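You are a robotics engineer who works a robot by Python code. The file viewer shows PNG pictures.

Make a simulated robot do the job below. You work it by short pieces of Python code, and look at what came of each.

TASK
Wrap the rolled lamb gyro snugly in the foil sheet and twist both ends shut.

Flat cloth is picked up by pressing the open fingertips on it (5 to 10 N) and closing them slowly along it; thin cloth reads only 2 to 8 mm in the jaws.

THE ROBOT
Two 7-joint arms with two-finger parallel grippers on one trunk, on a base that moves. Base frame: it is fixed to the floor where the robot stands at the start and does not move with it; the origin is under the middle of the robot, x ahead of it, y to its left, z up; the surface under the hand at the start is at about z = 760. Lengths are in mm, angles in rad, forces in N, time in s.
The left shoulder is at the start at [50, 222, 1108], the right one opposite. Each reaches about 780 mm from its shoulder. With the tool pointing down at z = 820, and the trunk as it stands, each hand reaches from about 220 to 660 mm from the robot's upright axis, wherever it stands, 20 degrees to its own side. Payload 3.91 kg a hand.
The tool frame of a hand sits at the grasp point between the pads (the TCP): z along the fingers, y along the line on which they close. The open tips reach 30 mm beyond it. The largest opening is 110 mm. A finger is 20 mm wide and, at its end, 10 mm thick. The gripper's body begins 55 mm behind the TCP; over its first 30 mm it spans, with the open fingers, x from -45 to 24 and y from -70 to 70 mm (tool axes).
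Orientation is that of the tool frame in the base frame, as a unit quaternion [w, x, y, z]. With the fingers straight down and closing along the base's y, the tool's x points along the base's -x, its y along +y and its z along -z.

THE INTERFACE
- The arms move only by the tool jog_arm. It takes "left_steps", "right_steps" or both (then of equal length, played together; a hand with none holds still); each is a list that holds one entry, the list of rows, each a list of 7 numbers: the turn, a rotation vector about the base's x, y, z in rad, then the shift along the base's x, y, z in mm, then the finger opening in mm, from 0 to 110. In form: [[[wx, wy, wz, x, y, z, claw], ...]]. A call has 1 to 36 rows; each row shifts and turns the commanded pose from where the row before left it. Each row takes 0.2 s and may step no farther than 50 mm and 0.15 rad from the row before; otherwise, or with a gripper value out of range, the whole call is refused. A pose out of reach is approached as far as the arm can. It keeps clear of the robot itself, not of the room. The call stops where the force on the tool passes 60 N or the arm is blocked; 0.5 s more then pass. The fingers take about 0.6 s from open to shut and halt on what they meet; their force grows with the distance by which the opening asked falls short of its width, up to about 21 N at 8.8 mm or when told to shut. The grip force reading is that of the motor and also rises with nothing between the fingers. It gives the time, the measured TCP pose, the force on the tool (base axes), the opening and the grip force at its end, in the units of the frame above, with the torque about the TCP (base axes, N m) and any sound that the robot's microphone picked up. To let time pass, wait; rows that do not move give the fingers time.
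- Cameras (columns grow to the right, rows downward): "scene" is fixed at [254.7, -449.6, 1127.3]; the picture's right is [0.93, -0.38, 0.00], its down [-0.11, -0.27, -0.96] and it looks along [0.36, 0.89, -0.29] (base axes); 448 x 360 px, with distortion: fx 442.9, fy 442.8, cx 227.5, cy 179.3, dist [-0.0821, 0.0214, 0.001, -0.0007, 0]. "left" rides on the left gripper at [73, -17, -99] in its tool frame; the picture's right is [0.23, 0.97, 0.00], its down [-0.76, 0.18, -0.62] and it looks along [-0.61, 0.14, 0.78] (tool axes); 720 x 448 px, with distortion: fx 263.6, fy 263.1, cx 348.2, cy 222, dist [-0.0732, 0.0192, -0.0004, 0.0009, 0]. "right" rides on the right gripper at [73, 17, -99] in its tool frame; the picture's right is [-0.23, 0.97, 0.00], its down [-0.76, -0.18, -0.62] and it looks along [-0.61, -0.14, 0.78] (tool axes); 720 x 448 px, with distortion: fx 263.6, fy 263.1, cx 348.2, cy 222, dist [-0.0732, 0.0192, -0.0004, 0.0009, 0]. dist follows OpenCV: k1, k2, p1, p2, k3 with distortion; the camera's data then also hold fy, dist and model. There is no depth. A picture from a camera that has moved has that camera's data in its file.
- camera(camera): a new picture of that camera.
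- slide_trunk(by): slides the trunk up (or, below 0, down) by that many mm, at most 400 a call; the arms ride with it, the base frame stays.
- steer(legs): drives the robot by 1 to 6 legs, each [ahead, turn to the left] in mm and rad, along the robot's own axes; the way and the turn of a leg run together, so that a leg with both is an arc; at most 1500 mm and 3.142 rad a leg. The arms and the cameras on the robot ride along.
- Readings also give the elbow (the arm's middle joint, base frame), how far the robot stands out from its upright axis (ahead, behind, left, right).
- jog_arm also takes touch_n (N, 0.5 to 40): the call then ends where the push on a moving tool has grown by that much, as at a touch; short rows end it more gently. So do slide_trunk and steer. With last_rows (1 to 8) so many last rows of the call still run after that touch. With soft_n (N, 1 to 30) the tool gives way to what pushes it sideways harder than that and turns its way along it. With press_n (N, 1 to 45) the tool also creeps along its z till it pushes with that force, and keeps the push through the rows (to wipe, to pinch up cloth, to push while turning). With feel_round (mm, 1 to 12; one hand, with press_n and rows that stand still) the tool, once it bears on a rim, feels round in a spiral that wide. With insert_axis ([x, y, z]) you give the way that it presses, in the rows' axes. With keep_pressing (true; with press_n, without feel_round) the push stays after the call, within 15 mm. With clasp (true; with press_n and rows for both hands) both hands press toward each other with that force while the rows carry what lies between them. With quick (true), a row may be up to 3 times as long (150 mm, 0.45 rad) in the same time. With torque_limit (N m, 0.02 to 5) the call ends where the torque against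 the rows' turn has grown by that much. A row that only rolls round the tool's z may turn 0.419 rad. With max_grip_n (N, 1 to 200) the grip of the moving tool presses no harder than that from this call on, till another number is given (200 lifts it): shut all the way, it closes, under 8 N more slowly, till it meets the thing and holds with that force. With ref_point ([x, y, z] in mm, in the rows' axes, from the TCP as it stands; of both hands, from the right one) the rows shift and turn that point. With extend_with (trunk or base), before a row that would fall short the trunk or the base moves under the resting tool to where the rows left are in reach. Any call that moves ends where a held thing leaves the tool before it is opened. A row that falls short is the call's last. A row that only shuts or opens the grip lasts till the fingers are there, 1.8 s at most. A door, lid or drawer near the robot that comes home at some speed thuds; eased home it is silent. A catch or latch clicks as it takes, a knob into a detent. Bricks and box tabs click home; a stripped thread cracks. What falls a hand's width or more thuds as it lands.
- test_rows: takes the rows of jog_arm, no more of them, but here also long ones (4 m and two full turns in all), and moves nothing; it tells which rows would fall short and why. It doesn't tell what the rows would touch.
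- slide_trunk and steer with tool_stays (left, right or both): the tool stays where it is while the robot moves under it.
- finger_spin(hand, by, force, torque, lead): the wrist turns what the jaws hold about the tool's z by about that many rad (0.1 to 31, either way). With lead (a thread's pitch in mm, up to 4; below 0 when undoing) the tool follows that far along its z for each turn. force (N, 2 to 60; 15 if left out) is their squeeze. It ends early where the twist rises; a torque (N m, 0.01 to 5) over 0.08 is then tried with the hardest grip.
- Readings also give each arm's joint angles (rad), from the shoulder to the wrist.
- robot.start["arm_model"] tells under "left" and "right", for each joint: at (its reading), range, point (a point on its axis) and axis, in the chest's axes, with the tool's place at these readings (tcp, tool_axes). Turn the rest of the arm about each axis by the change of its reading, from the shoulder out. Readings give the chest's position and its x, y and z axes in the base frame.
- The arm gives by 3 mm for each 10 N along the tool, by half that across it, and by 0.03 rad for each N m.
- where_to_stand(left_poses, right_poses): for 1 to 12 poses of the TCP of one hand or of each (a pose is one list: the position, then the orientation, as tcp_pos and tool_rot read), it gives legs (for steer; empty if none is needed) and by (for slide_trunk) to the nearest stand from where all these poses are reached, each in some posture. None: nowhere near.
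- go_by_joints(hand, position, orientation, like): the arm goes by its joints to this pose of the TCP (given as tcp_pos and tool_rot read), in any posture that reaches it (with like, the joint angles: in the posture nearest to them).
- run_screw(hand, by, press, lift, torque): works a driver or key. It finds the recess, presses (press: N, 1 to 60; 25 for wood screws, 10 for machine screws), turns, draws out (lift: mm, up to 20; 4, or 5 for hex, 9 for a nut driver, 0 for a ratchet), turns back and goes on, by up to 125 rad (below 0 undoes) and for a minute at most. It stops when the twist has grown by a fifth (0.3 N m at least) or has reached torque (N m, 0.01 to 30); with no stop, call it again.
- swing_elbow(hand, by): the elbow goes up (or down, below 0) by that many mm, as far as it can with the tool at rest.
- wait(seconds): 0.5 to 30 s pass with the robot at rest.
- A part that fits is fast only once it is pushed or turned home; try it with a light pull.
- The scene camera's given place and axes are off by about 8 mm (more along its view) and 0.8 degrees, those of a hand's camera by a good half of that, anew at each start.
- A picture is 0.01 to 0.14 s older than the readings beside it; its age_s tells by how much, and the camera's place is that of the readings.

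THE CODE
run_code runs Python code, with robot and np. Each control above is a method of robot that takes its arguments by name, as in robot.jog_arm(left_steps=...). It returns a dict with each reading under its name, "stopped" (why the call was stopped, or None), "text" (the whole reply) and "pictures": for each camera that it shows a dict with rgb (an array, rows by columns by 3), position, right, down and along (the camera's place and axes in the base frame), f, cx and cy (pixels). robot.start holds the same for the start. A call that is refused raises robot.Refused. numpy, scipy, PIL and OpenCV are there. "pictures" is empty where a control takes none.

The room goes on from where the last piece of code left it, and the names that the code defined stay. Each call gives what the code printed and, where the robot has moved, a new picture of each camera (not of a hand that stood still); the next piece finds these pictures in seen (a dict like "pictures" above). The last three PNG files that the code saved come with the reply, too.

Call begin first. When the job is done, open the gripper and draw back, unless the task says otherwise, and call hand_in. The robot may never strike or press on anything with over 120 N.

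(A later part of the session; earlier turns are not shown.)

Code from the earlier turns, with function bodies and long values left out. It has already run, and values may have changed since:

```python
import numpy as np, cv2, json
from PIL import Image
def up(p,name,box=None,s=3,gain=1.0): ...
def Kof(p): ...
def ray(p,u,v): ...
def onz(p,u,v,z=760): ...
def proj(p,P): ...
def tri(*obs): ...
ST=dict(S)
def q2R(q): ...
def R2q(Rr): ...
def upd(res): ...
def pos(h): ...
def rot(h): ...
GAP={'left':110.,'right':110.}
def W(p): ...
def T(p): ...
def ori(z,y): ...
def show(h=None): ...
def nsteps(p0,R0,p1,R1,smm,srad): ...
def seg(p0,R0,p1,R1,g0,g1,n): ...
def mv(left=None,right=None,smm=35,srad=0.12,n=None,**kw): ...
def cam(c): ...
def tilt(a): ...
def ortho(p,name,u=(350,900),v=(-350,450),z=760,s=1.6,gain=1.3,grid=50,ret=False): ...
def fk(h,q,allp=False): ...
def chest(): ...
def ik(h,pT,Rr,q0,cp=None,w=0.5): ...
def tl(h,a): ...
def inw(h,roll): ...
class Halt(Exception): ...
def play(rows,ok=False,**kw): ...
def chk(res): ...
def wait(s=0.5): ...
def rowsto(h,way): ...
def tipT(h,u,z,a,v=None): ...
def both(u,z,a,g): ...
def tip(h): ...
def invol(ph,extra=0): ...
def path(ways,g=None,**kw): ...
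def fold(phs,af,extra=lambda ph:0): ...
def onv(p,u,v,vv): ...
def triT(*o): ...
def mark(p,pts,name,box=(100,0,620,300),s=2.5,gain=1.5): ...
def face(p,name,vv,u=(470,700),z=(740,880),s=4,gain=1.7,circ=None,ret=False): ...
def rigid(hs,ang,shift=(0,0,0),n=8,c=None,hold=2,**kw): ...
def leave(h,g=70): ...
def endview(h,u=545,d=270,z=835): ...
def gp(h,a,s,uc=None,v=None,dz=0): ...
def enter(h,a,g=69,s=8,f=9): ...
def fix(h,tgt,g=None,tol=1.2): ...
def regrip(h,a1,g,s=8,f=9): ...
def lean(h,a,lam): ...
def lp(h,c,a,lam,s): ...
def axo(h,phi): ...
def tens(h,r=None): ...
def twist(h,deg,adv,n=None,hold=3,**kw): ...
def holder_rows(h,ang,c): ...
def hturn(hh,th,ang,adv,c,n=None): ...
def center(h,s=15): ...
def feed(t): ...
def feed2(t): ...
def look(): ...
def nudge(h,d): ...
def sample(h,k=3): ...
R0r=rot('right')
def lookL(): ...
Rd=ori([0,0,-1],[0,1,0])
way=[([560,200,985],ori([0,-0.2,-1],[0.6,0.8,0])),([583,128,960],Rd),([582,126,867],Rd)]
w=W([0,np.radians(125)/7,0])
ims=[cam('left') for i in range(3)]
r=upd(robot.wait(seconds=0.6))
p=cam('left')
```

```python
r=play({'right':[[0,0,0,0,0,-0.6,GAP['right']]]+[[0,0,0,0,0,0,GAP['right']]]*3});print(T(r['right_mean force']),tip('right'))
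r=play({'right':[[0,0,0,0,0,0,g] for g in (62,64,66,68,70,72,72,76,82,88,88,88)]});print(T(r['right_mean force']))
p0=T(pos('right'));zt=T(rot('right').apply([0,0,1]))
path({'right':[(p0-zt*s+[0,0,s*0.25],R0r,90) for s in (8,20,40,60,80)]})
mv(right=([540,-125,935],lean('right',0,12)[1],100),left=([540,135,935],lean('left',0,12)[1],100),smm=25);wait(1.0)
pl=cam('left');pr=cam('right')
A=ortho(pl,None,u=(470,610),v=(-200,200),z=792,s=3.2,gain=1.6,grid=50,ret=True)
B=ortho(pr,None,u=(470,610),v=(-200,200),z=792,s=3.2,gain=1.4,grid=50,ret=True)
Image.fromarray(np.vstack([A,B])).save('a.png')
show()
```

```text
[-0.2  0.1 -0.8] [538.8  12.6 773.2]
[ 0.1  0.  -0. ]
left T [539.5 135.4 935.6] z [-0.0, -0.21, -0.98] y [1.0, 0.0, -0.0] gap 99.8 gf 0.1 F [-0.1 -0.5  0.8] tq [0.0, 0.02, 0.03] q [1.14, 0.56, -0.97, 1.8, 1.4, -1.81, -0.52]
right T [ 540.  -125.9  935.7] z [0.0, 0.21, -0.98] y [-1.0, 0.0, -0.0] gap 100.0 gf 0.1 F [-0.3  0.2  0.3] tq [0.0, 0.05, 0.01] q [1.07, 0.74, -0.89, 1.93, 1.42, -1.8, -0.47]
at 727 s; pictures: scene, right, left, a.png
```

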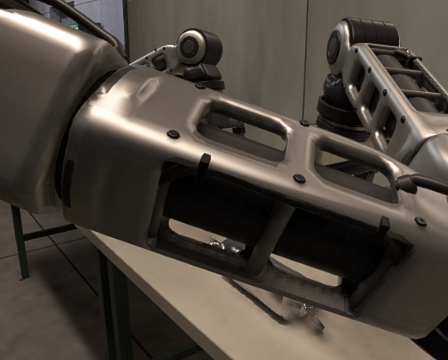

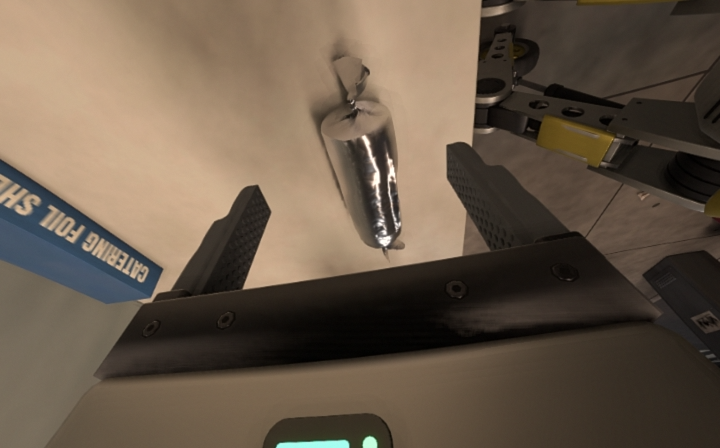

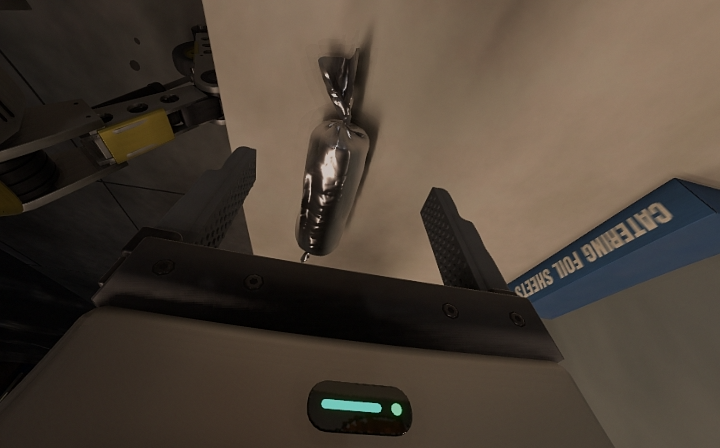

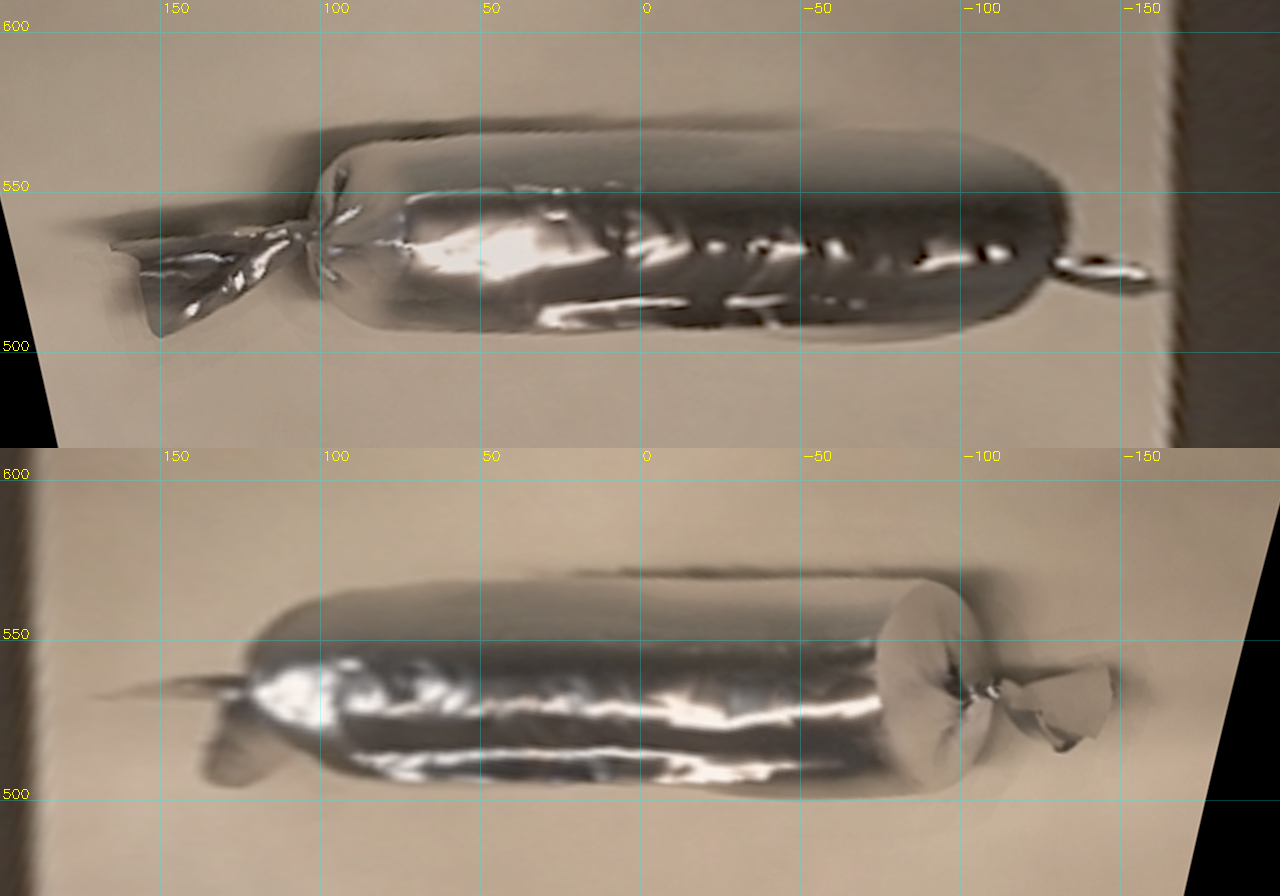

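```python
mv(left=([520,260,960],lean('left',0,20)[1],100),right=([570,-130,930],ori([0,0.1,-1],[-0.7,0.7,0]),40),smm=30,srad=0.14)
mv(right=([600,-125,900],Rd,24),smm=30,srad=0.14)
mv(right=([600,-125,806],Rd,24),smm=20);wait(0.5)
ims=[cam('right') for i in range(3)]
p=dict(ims[0]);p['rgb']=np.mean([q['rgb'] for q in ims],0).astype(np.uint8)
up(p,'a.png',(250,0,470,140),6,1.3)
show('right')
mv(right=([600,-115,890],Rd,24),smm=25)
a=np.radians(55);Rs=ori([np.sin(a),0,-np.cos(a)],[0,1,0])
print(robot.test_rows(right_steps=[rowsto('right',[([545,-50,900],Rs),([540,-50,872],Rs)])])['text'])
```

```text
right T [ 600.4 -124.1  806.7] z [-0.0, -0.0, -1.0] y [-0.0, 1.0, -0.0] gap 24.0 gf 0.0 F [-0.4 -0.2 -0.8] tq [0.0, 0.04, -0.02] q [1.06, 0.58, -1.2, 1.54, 1.15, -1.63, 0.93]
every row is in reach
at 733 s; pictures: scene, right, left, a.png
```

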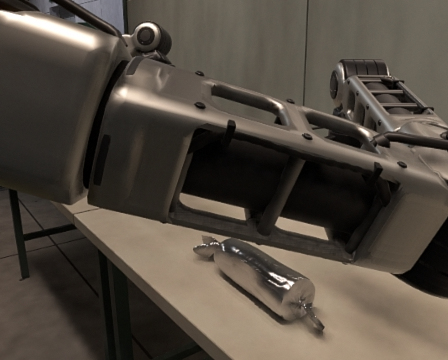

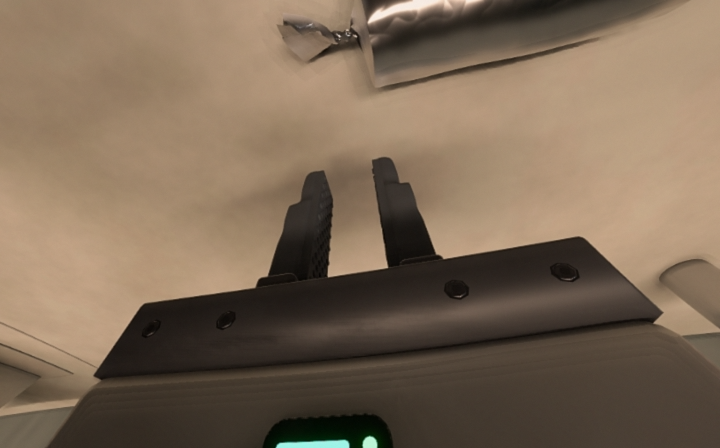

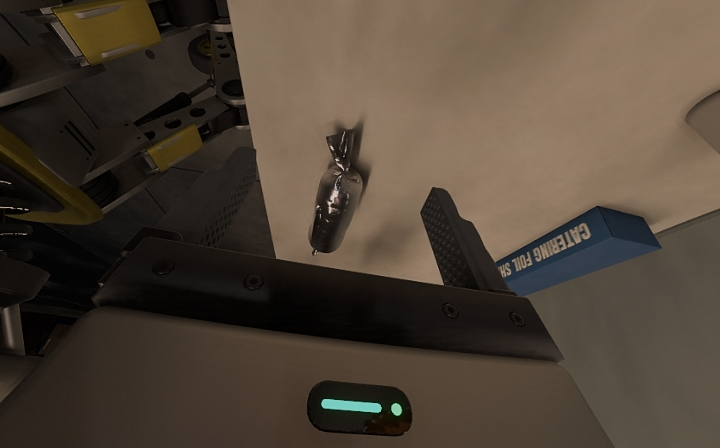

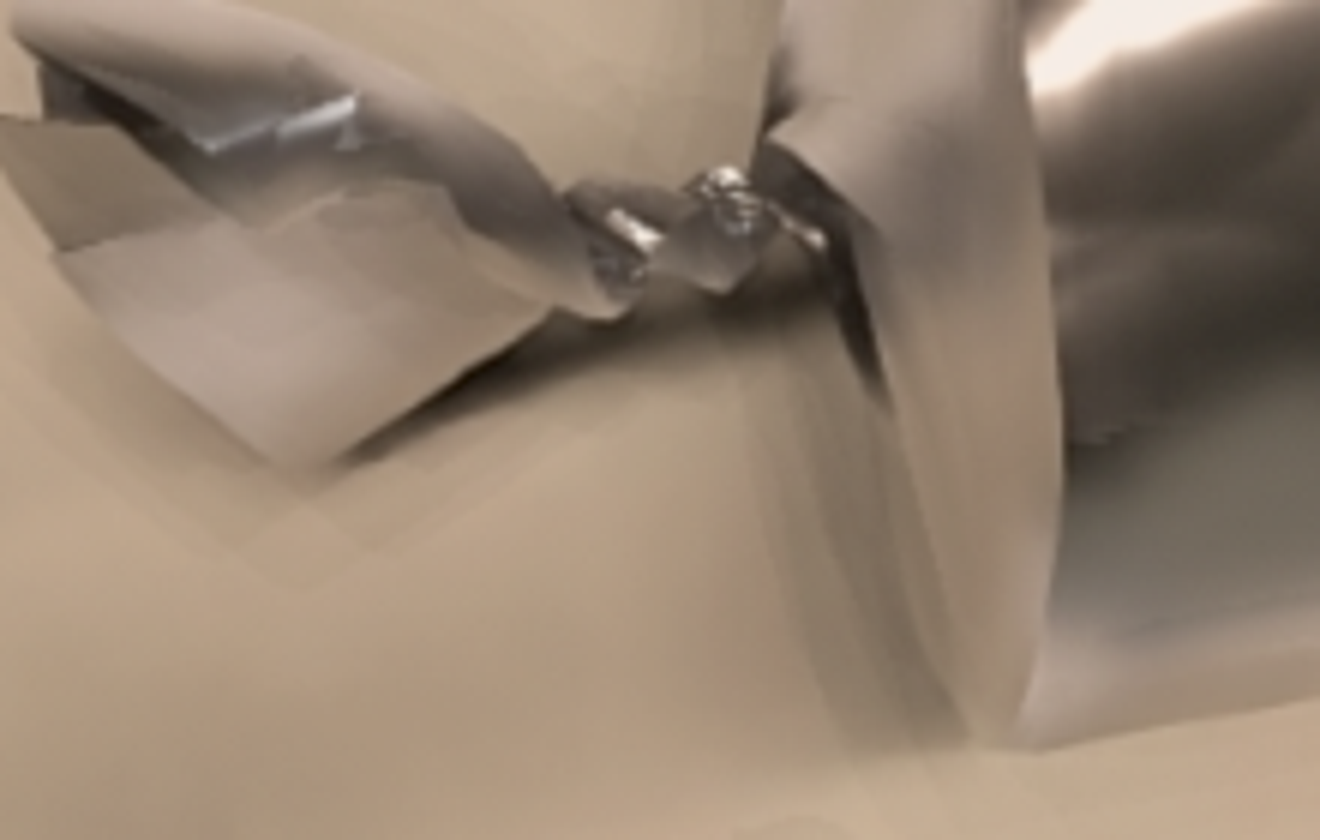

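```python
mv(right=([545,-40,905],Rs,24),smm=25,srad=0.13)
mv(right=([560,-35,878],Rs,24),smm=15);wait(0.5)
ims=[cam('right') for i in range(3)]
p=dict(ims[0]);p['rgb']=np.mean([q['rgb'] for q in ims],0).astype(np.uint8)
im=Image.fromarray((255*(p['rgb'][0:200]/255.)**(1/1.4)).astype(np.uint8)).rotate(180).resize((1440,400),Image.BICUBIC);im.save('a.png')
s_=cam('scene');up(s_,'b.png',(180,220,340,345),7,1.4)
show('right')
```

```text
right T [560.8 -36.7 877. ] z [0.82, -0.0, -0.57] y [-0.0, 1.0, -0.01] gap 24.0 gf 0.0 F [-0.   0.5  0.4] tq [0.01, -0.01, 0.01] q [1.06, 0.5, -1.54, 2.15, 0.12, -1.7, 1.58]
at 737 s; pictures: scene, right, a.png, b.png
```

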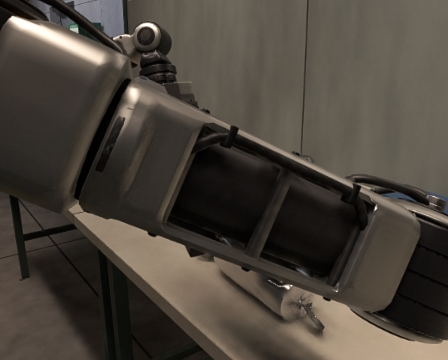

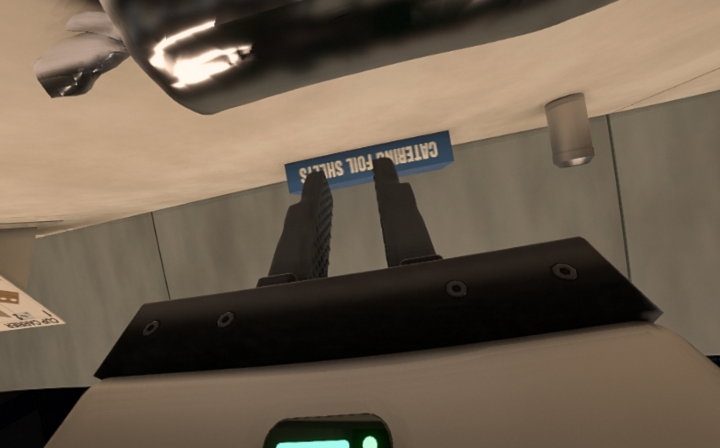

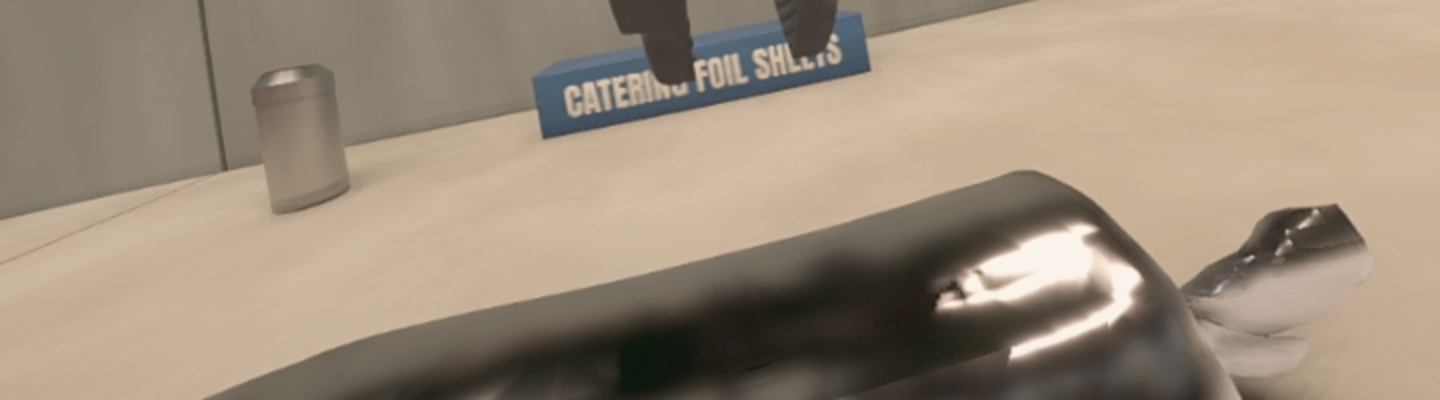

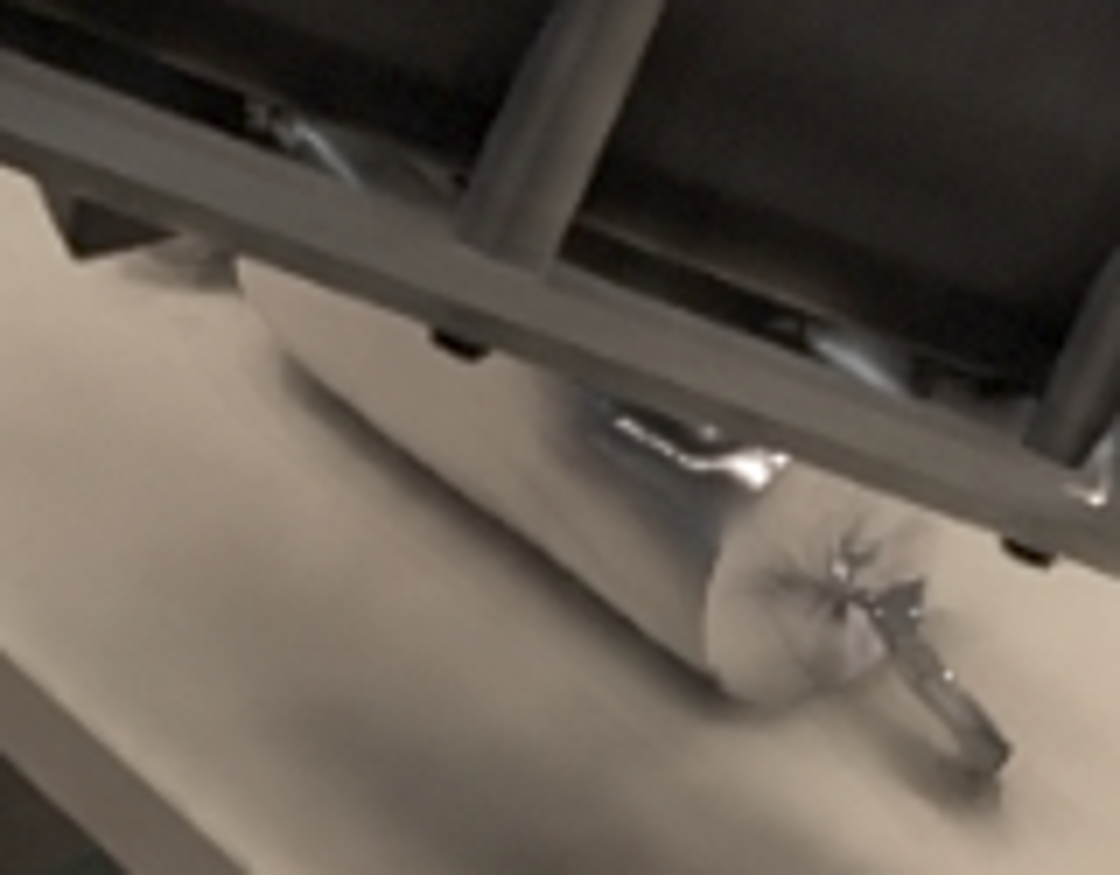

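```python
a=np.radians(48);Rs2=ori([np.sin(a),0,-np.cos(a)],[0,1,0])
mv(right=([490,-30,878],Rs2,24),smm=20);wait(0.5)
ims=[cam('right') for i in range(3)]
p=dict(ims[0]);p['rgb']=np.mean([q['rgb'] for q in ims],0).astype(np.uint8)
im=Image.fromarray((255*(p['rgb'][0:220,100:620]/255.)**(1/1.4)).astype(np.uint8)).rotate(180).resize((1560,660),Image.BICUBIC);im.save('a.png')
show('right')
```

```text
right T [490.1 -30.7 877.3] z [0.75, 0.0, -0.67] y [-0.0, 1.0, 0.0] gap 24.0 gf 0.1 F [-0.5 -0.   0.3] tq [0.03, -0.01, 0.04] q [1.0, 0.45, -1.53, 2.32, 0.19, -1.91, 1.63]
at 739 s; pictures: scene, right, a.png
```

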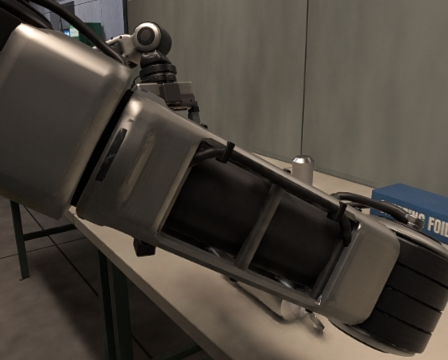

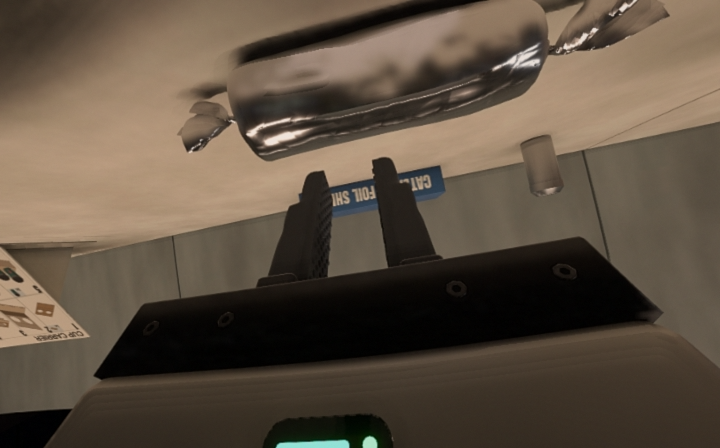

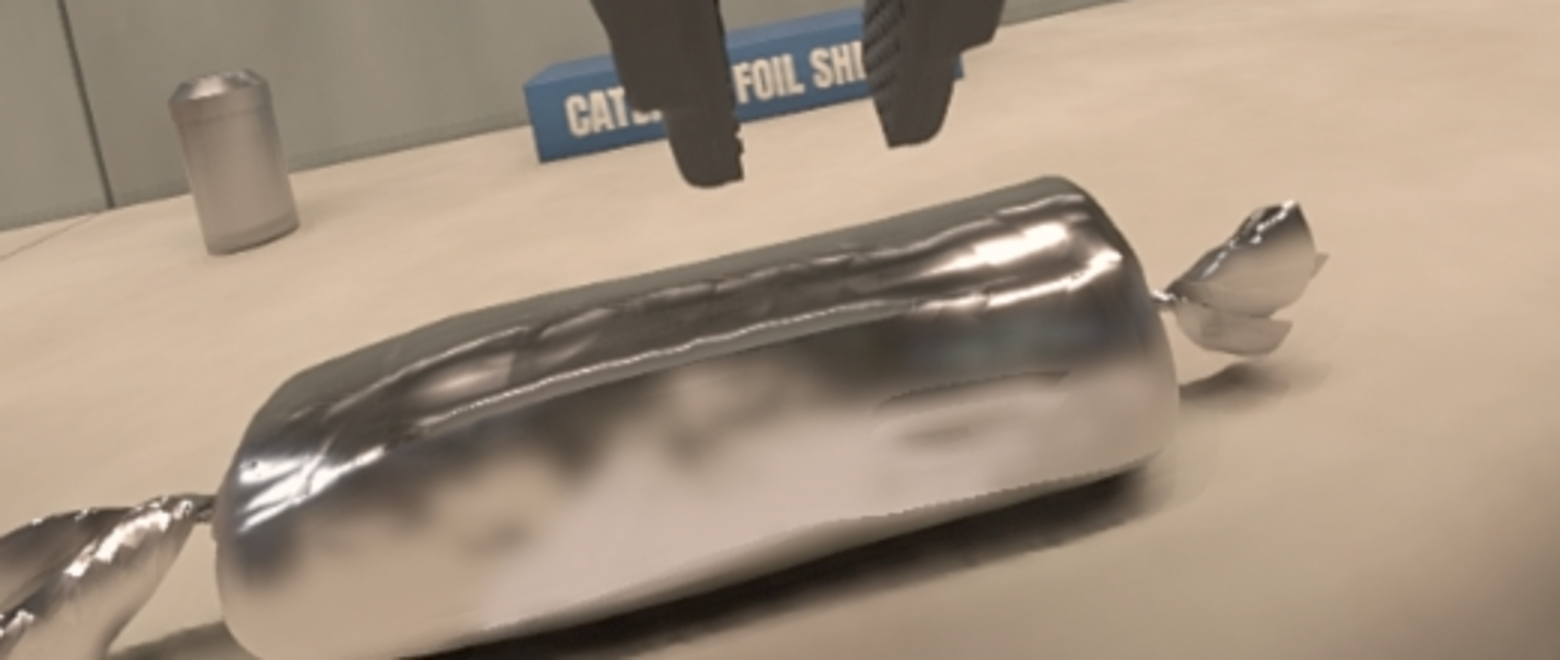

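```python
mv(right=([490,-60,930],Rs2,40),smm=25)
mv(right=([500,-170,975],Rd,100),smm=30,srad=0.13)
mv(right=([500,-270,990],lean('right',0,20)[1],100),left=([500,270,990],lean('left',0,20)[1],100),smm=30,srad=0.14)
wait(1.0)
p1=cam('left');p1r=cam('right')
wait(8)
p2=cam('left');p2r=cam('right')
A=[ortho(p,None,u=(480,600),v=(-200,200),z=792,s=2,gain=1.6,grid=50,ret=True) for p in (p1,p2,p1r,p2r)]
Image.fromarray(np.vstack([np.hstack(A[:2]),np.hstack(A[2:])])).save('a.png')
s_=cam('scene');up(s_,'b.png',None,2.5,1.2)
show()
```

```text
left T [500.2 270.9 987.2] z [-0.01, -0.35, -0.94] y [1.0, -0.01, -0.0] gap 99.8 gf 0.0 F [ 0.6  0.2 -0.3] tq [-0.03, 0.01, -0.04] q [1.12, 1.04, -0.79, 1.91, 1.76, -1.76, -0.8]
right T [ 499.6 -267.9  991.8] z [0.0, 0.34, -0.94] y [-1.0, 0.0, -0.0] gap 99.7 gf 0.2 F [-0.9  0.2  1.1] tq [-0.05, 0.01, 0.0] q [1.28, 1.36, -1.03, 2.0, 1.89, -1.6, -0.84]
at 753 s; pictures: scene, right, left, a.png, b.png
```

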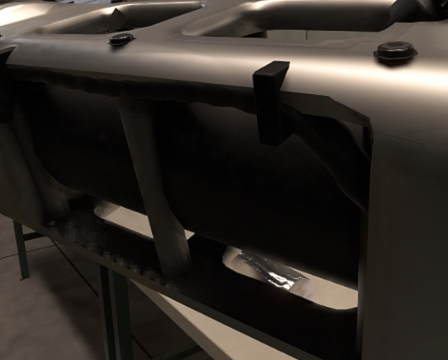

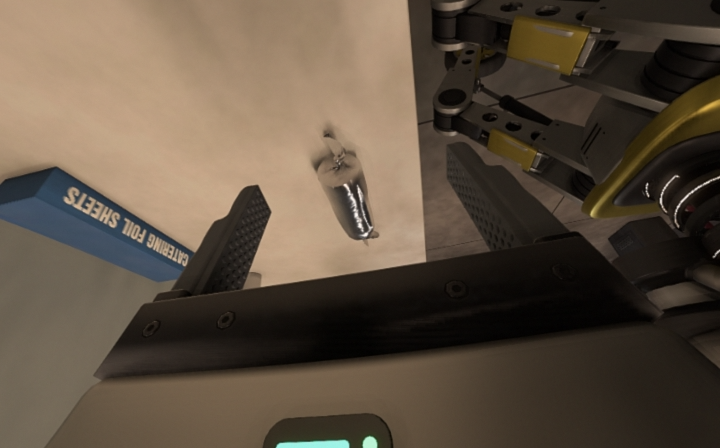

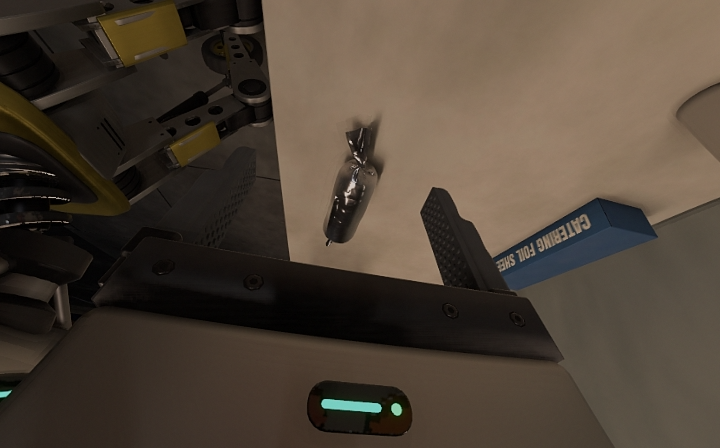

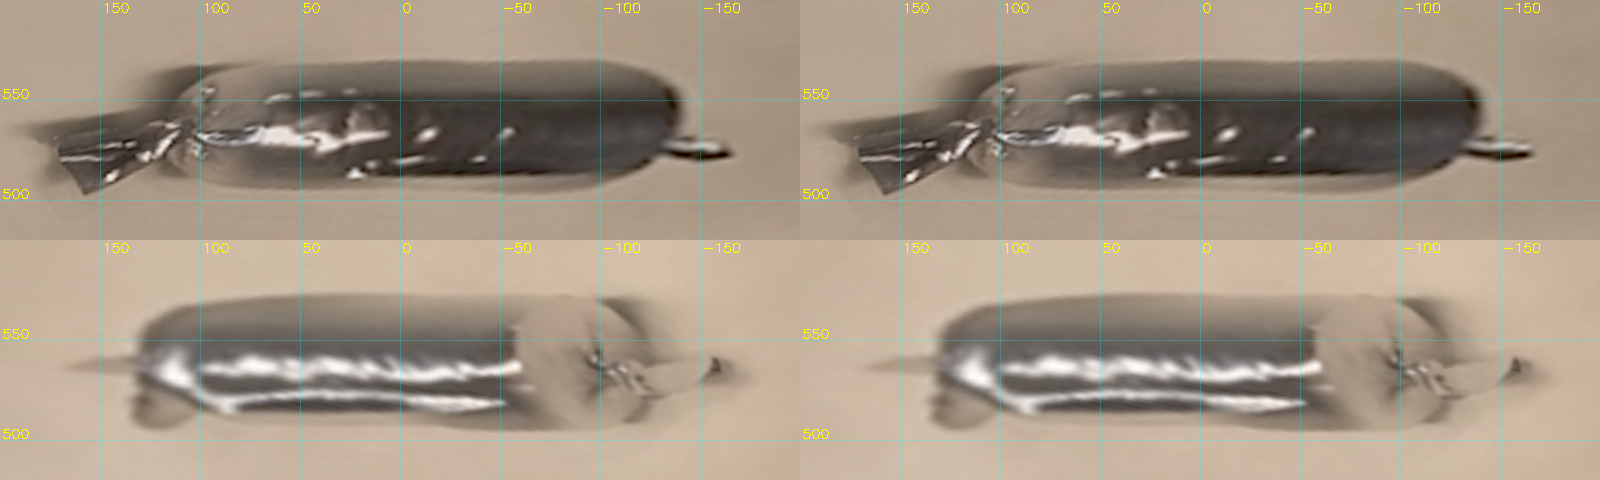

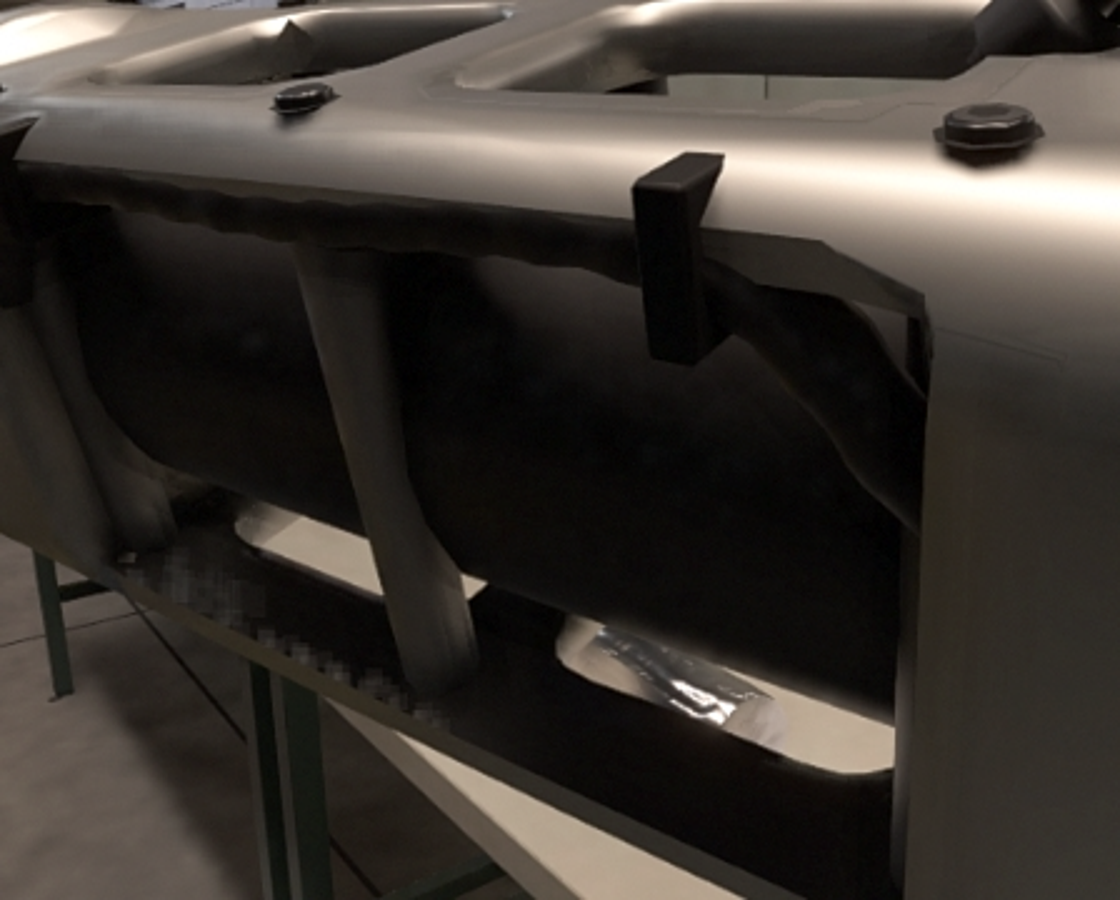

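```python
print(T(ST['right_elbow']))
r=upd(robot.swing_elbow(hand='right',by=-190));print(r['stopped'],T(r['right_elbow']))
s_=cam('scene');up(s_,'b.png',None,2.5,1.2)
show()
```

```text
[ 271.  -493.5 1092.9]
None [ 302.6 -460.4  998.9]
left T [499.  271.  989.6] z [-0.01, -0.35, -0.94] y [1.0, -0.01, -0.0] gap 99.8 gf 0.1 F [-0.2  0.1 -0.4] tq [-0.05, 0.01, 0.0] q [1.11, 1.05, -0.79, 1.91, 1.75, -1.76, -0.8]
right T [ 499.7 -268.3  991.9] z [0.0, 0.34, -0.94] y [-1.0, 0.01, -0.0] gap 99.7 gf 0.0 F [0.4 0.2 0.2] tq [0.03, 0.02, 0.01] q [0.66, 1.03, -0.18, 2.0, 1.66, -1.98, -0.76]
at 755 s; pictures: scene, b.png
```

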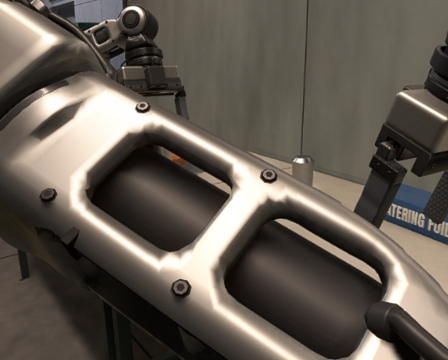

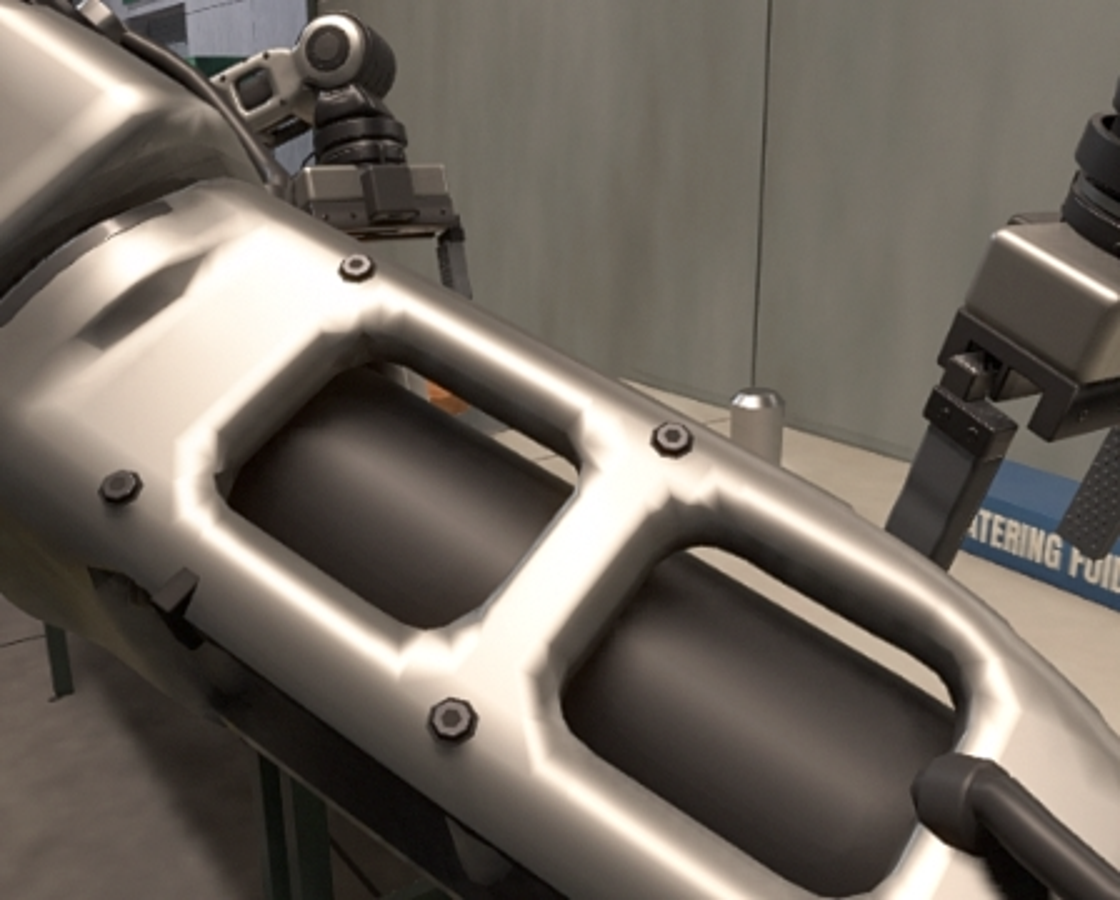

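```python
mv(right=([490,-300,945],lean('right',0,75)[1],100),smm=25,srad=0.12)
r=upd(robot.swing_elbow(hand='right',by=-110));print(r['stopped'],T(r['right_elbow']))
s_=cam('scene');up(s_,'b.png',None,2.5,1.2)
show()
```

```text
None [ 242.4 -390.9  878.6]
left T [498.8 271.3 989.3] z [-0.01, -0.35, -0.94] y [1.0, -0.01, -0.0] gap 99.8 gf 0.0 F [-0.3 -0.3  0.7] tq [0.03, -0.02, 0.02] q [1.11, 1.04, -0.79, 1.91, 1.75, -1.76, -0.8]
right T [ 491.2 -300.4  944.5] z [0.0, 0.97, -0.26] y [-1.0, 0.0, -0.0] gap 99.7 gf 0.0 F [-0.1 -0.2  0.7] tq [0.0, -0.01, 0.01] q [0.16, 0.63, 0.47, 1.63, 1.99, -1.96, -1.17]
at 758 s; pictures: scene, right, b.png
```

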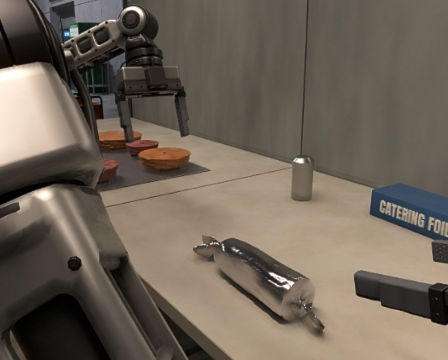

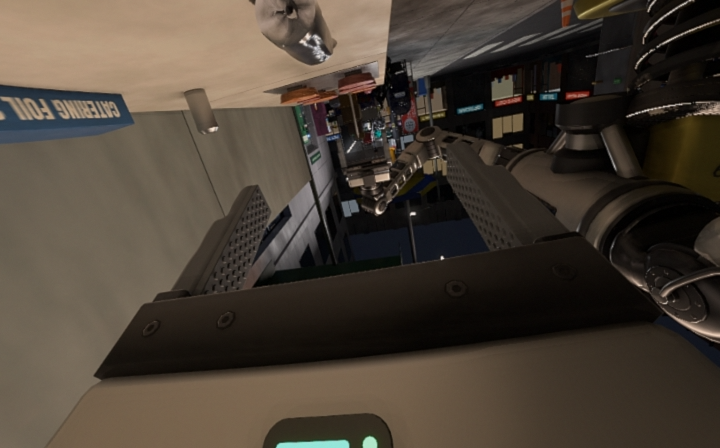

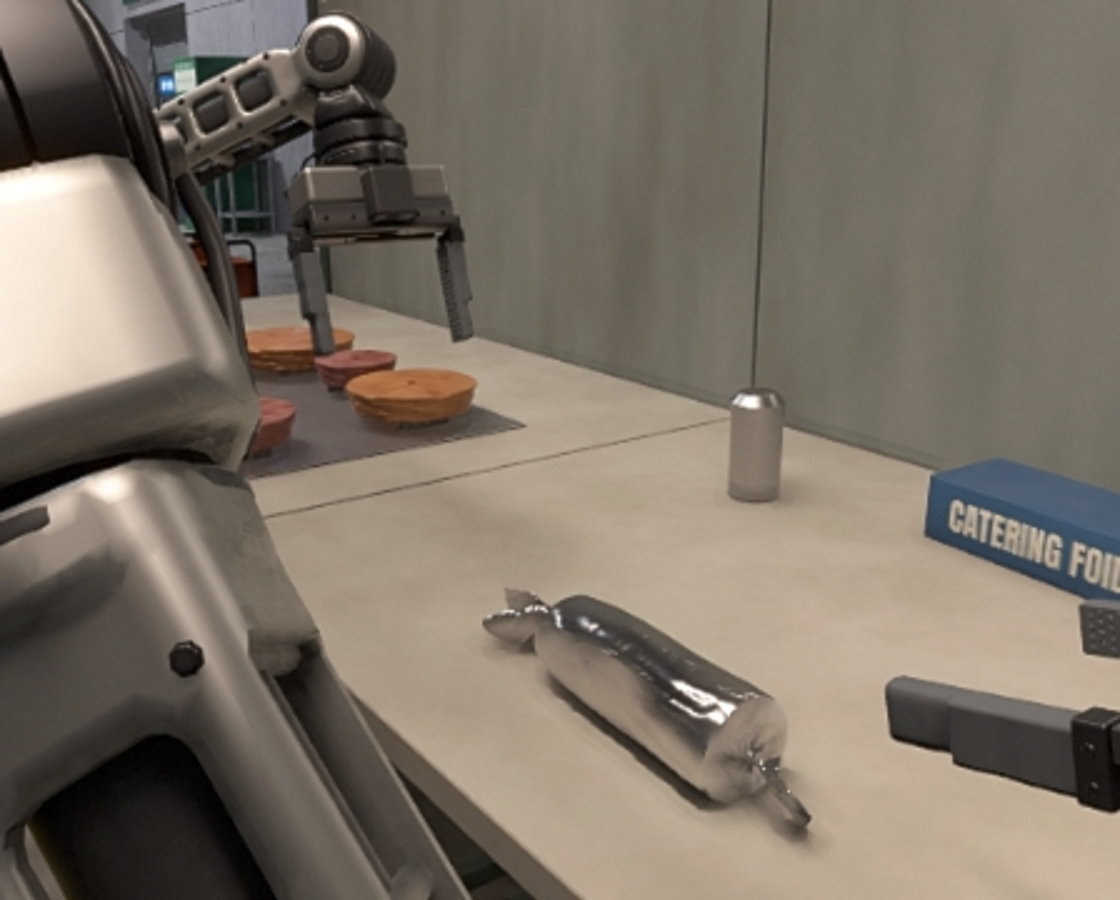

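Request:
hand_in()

```text
Handed in.
```

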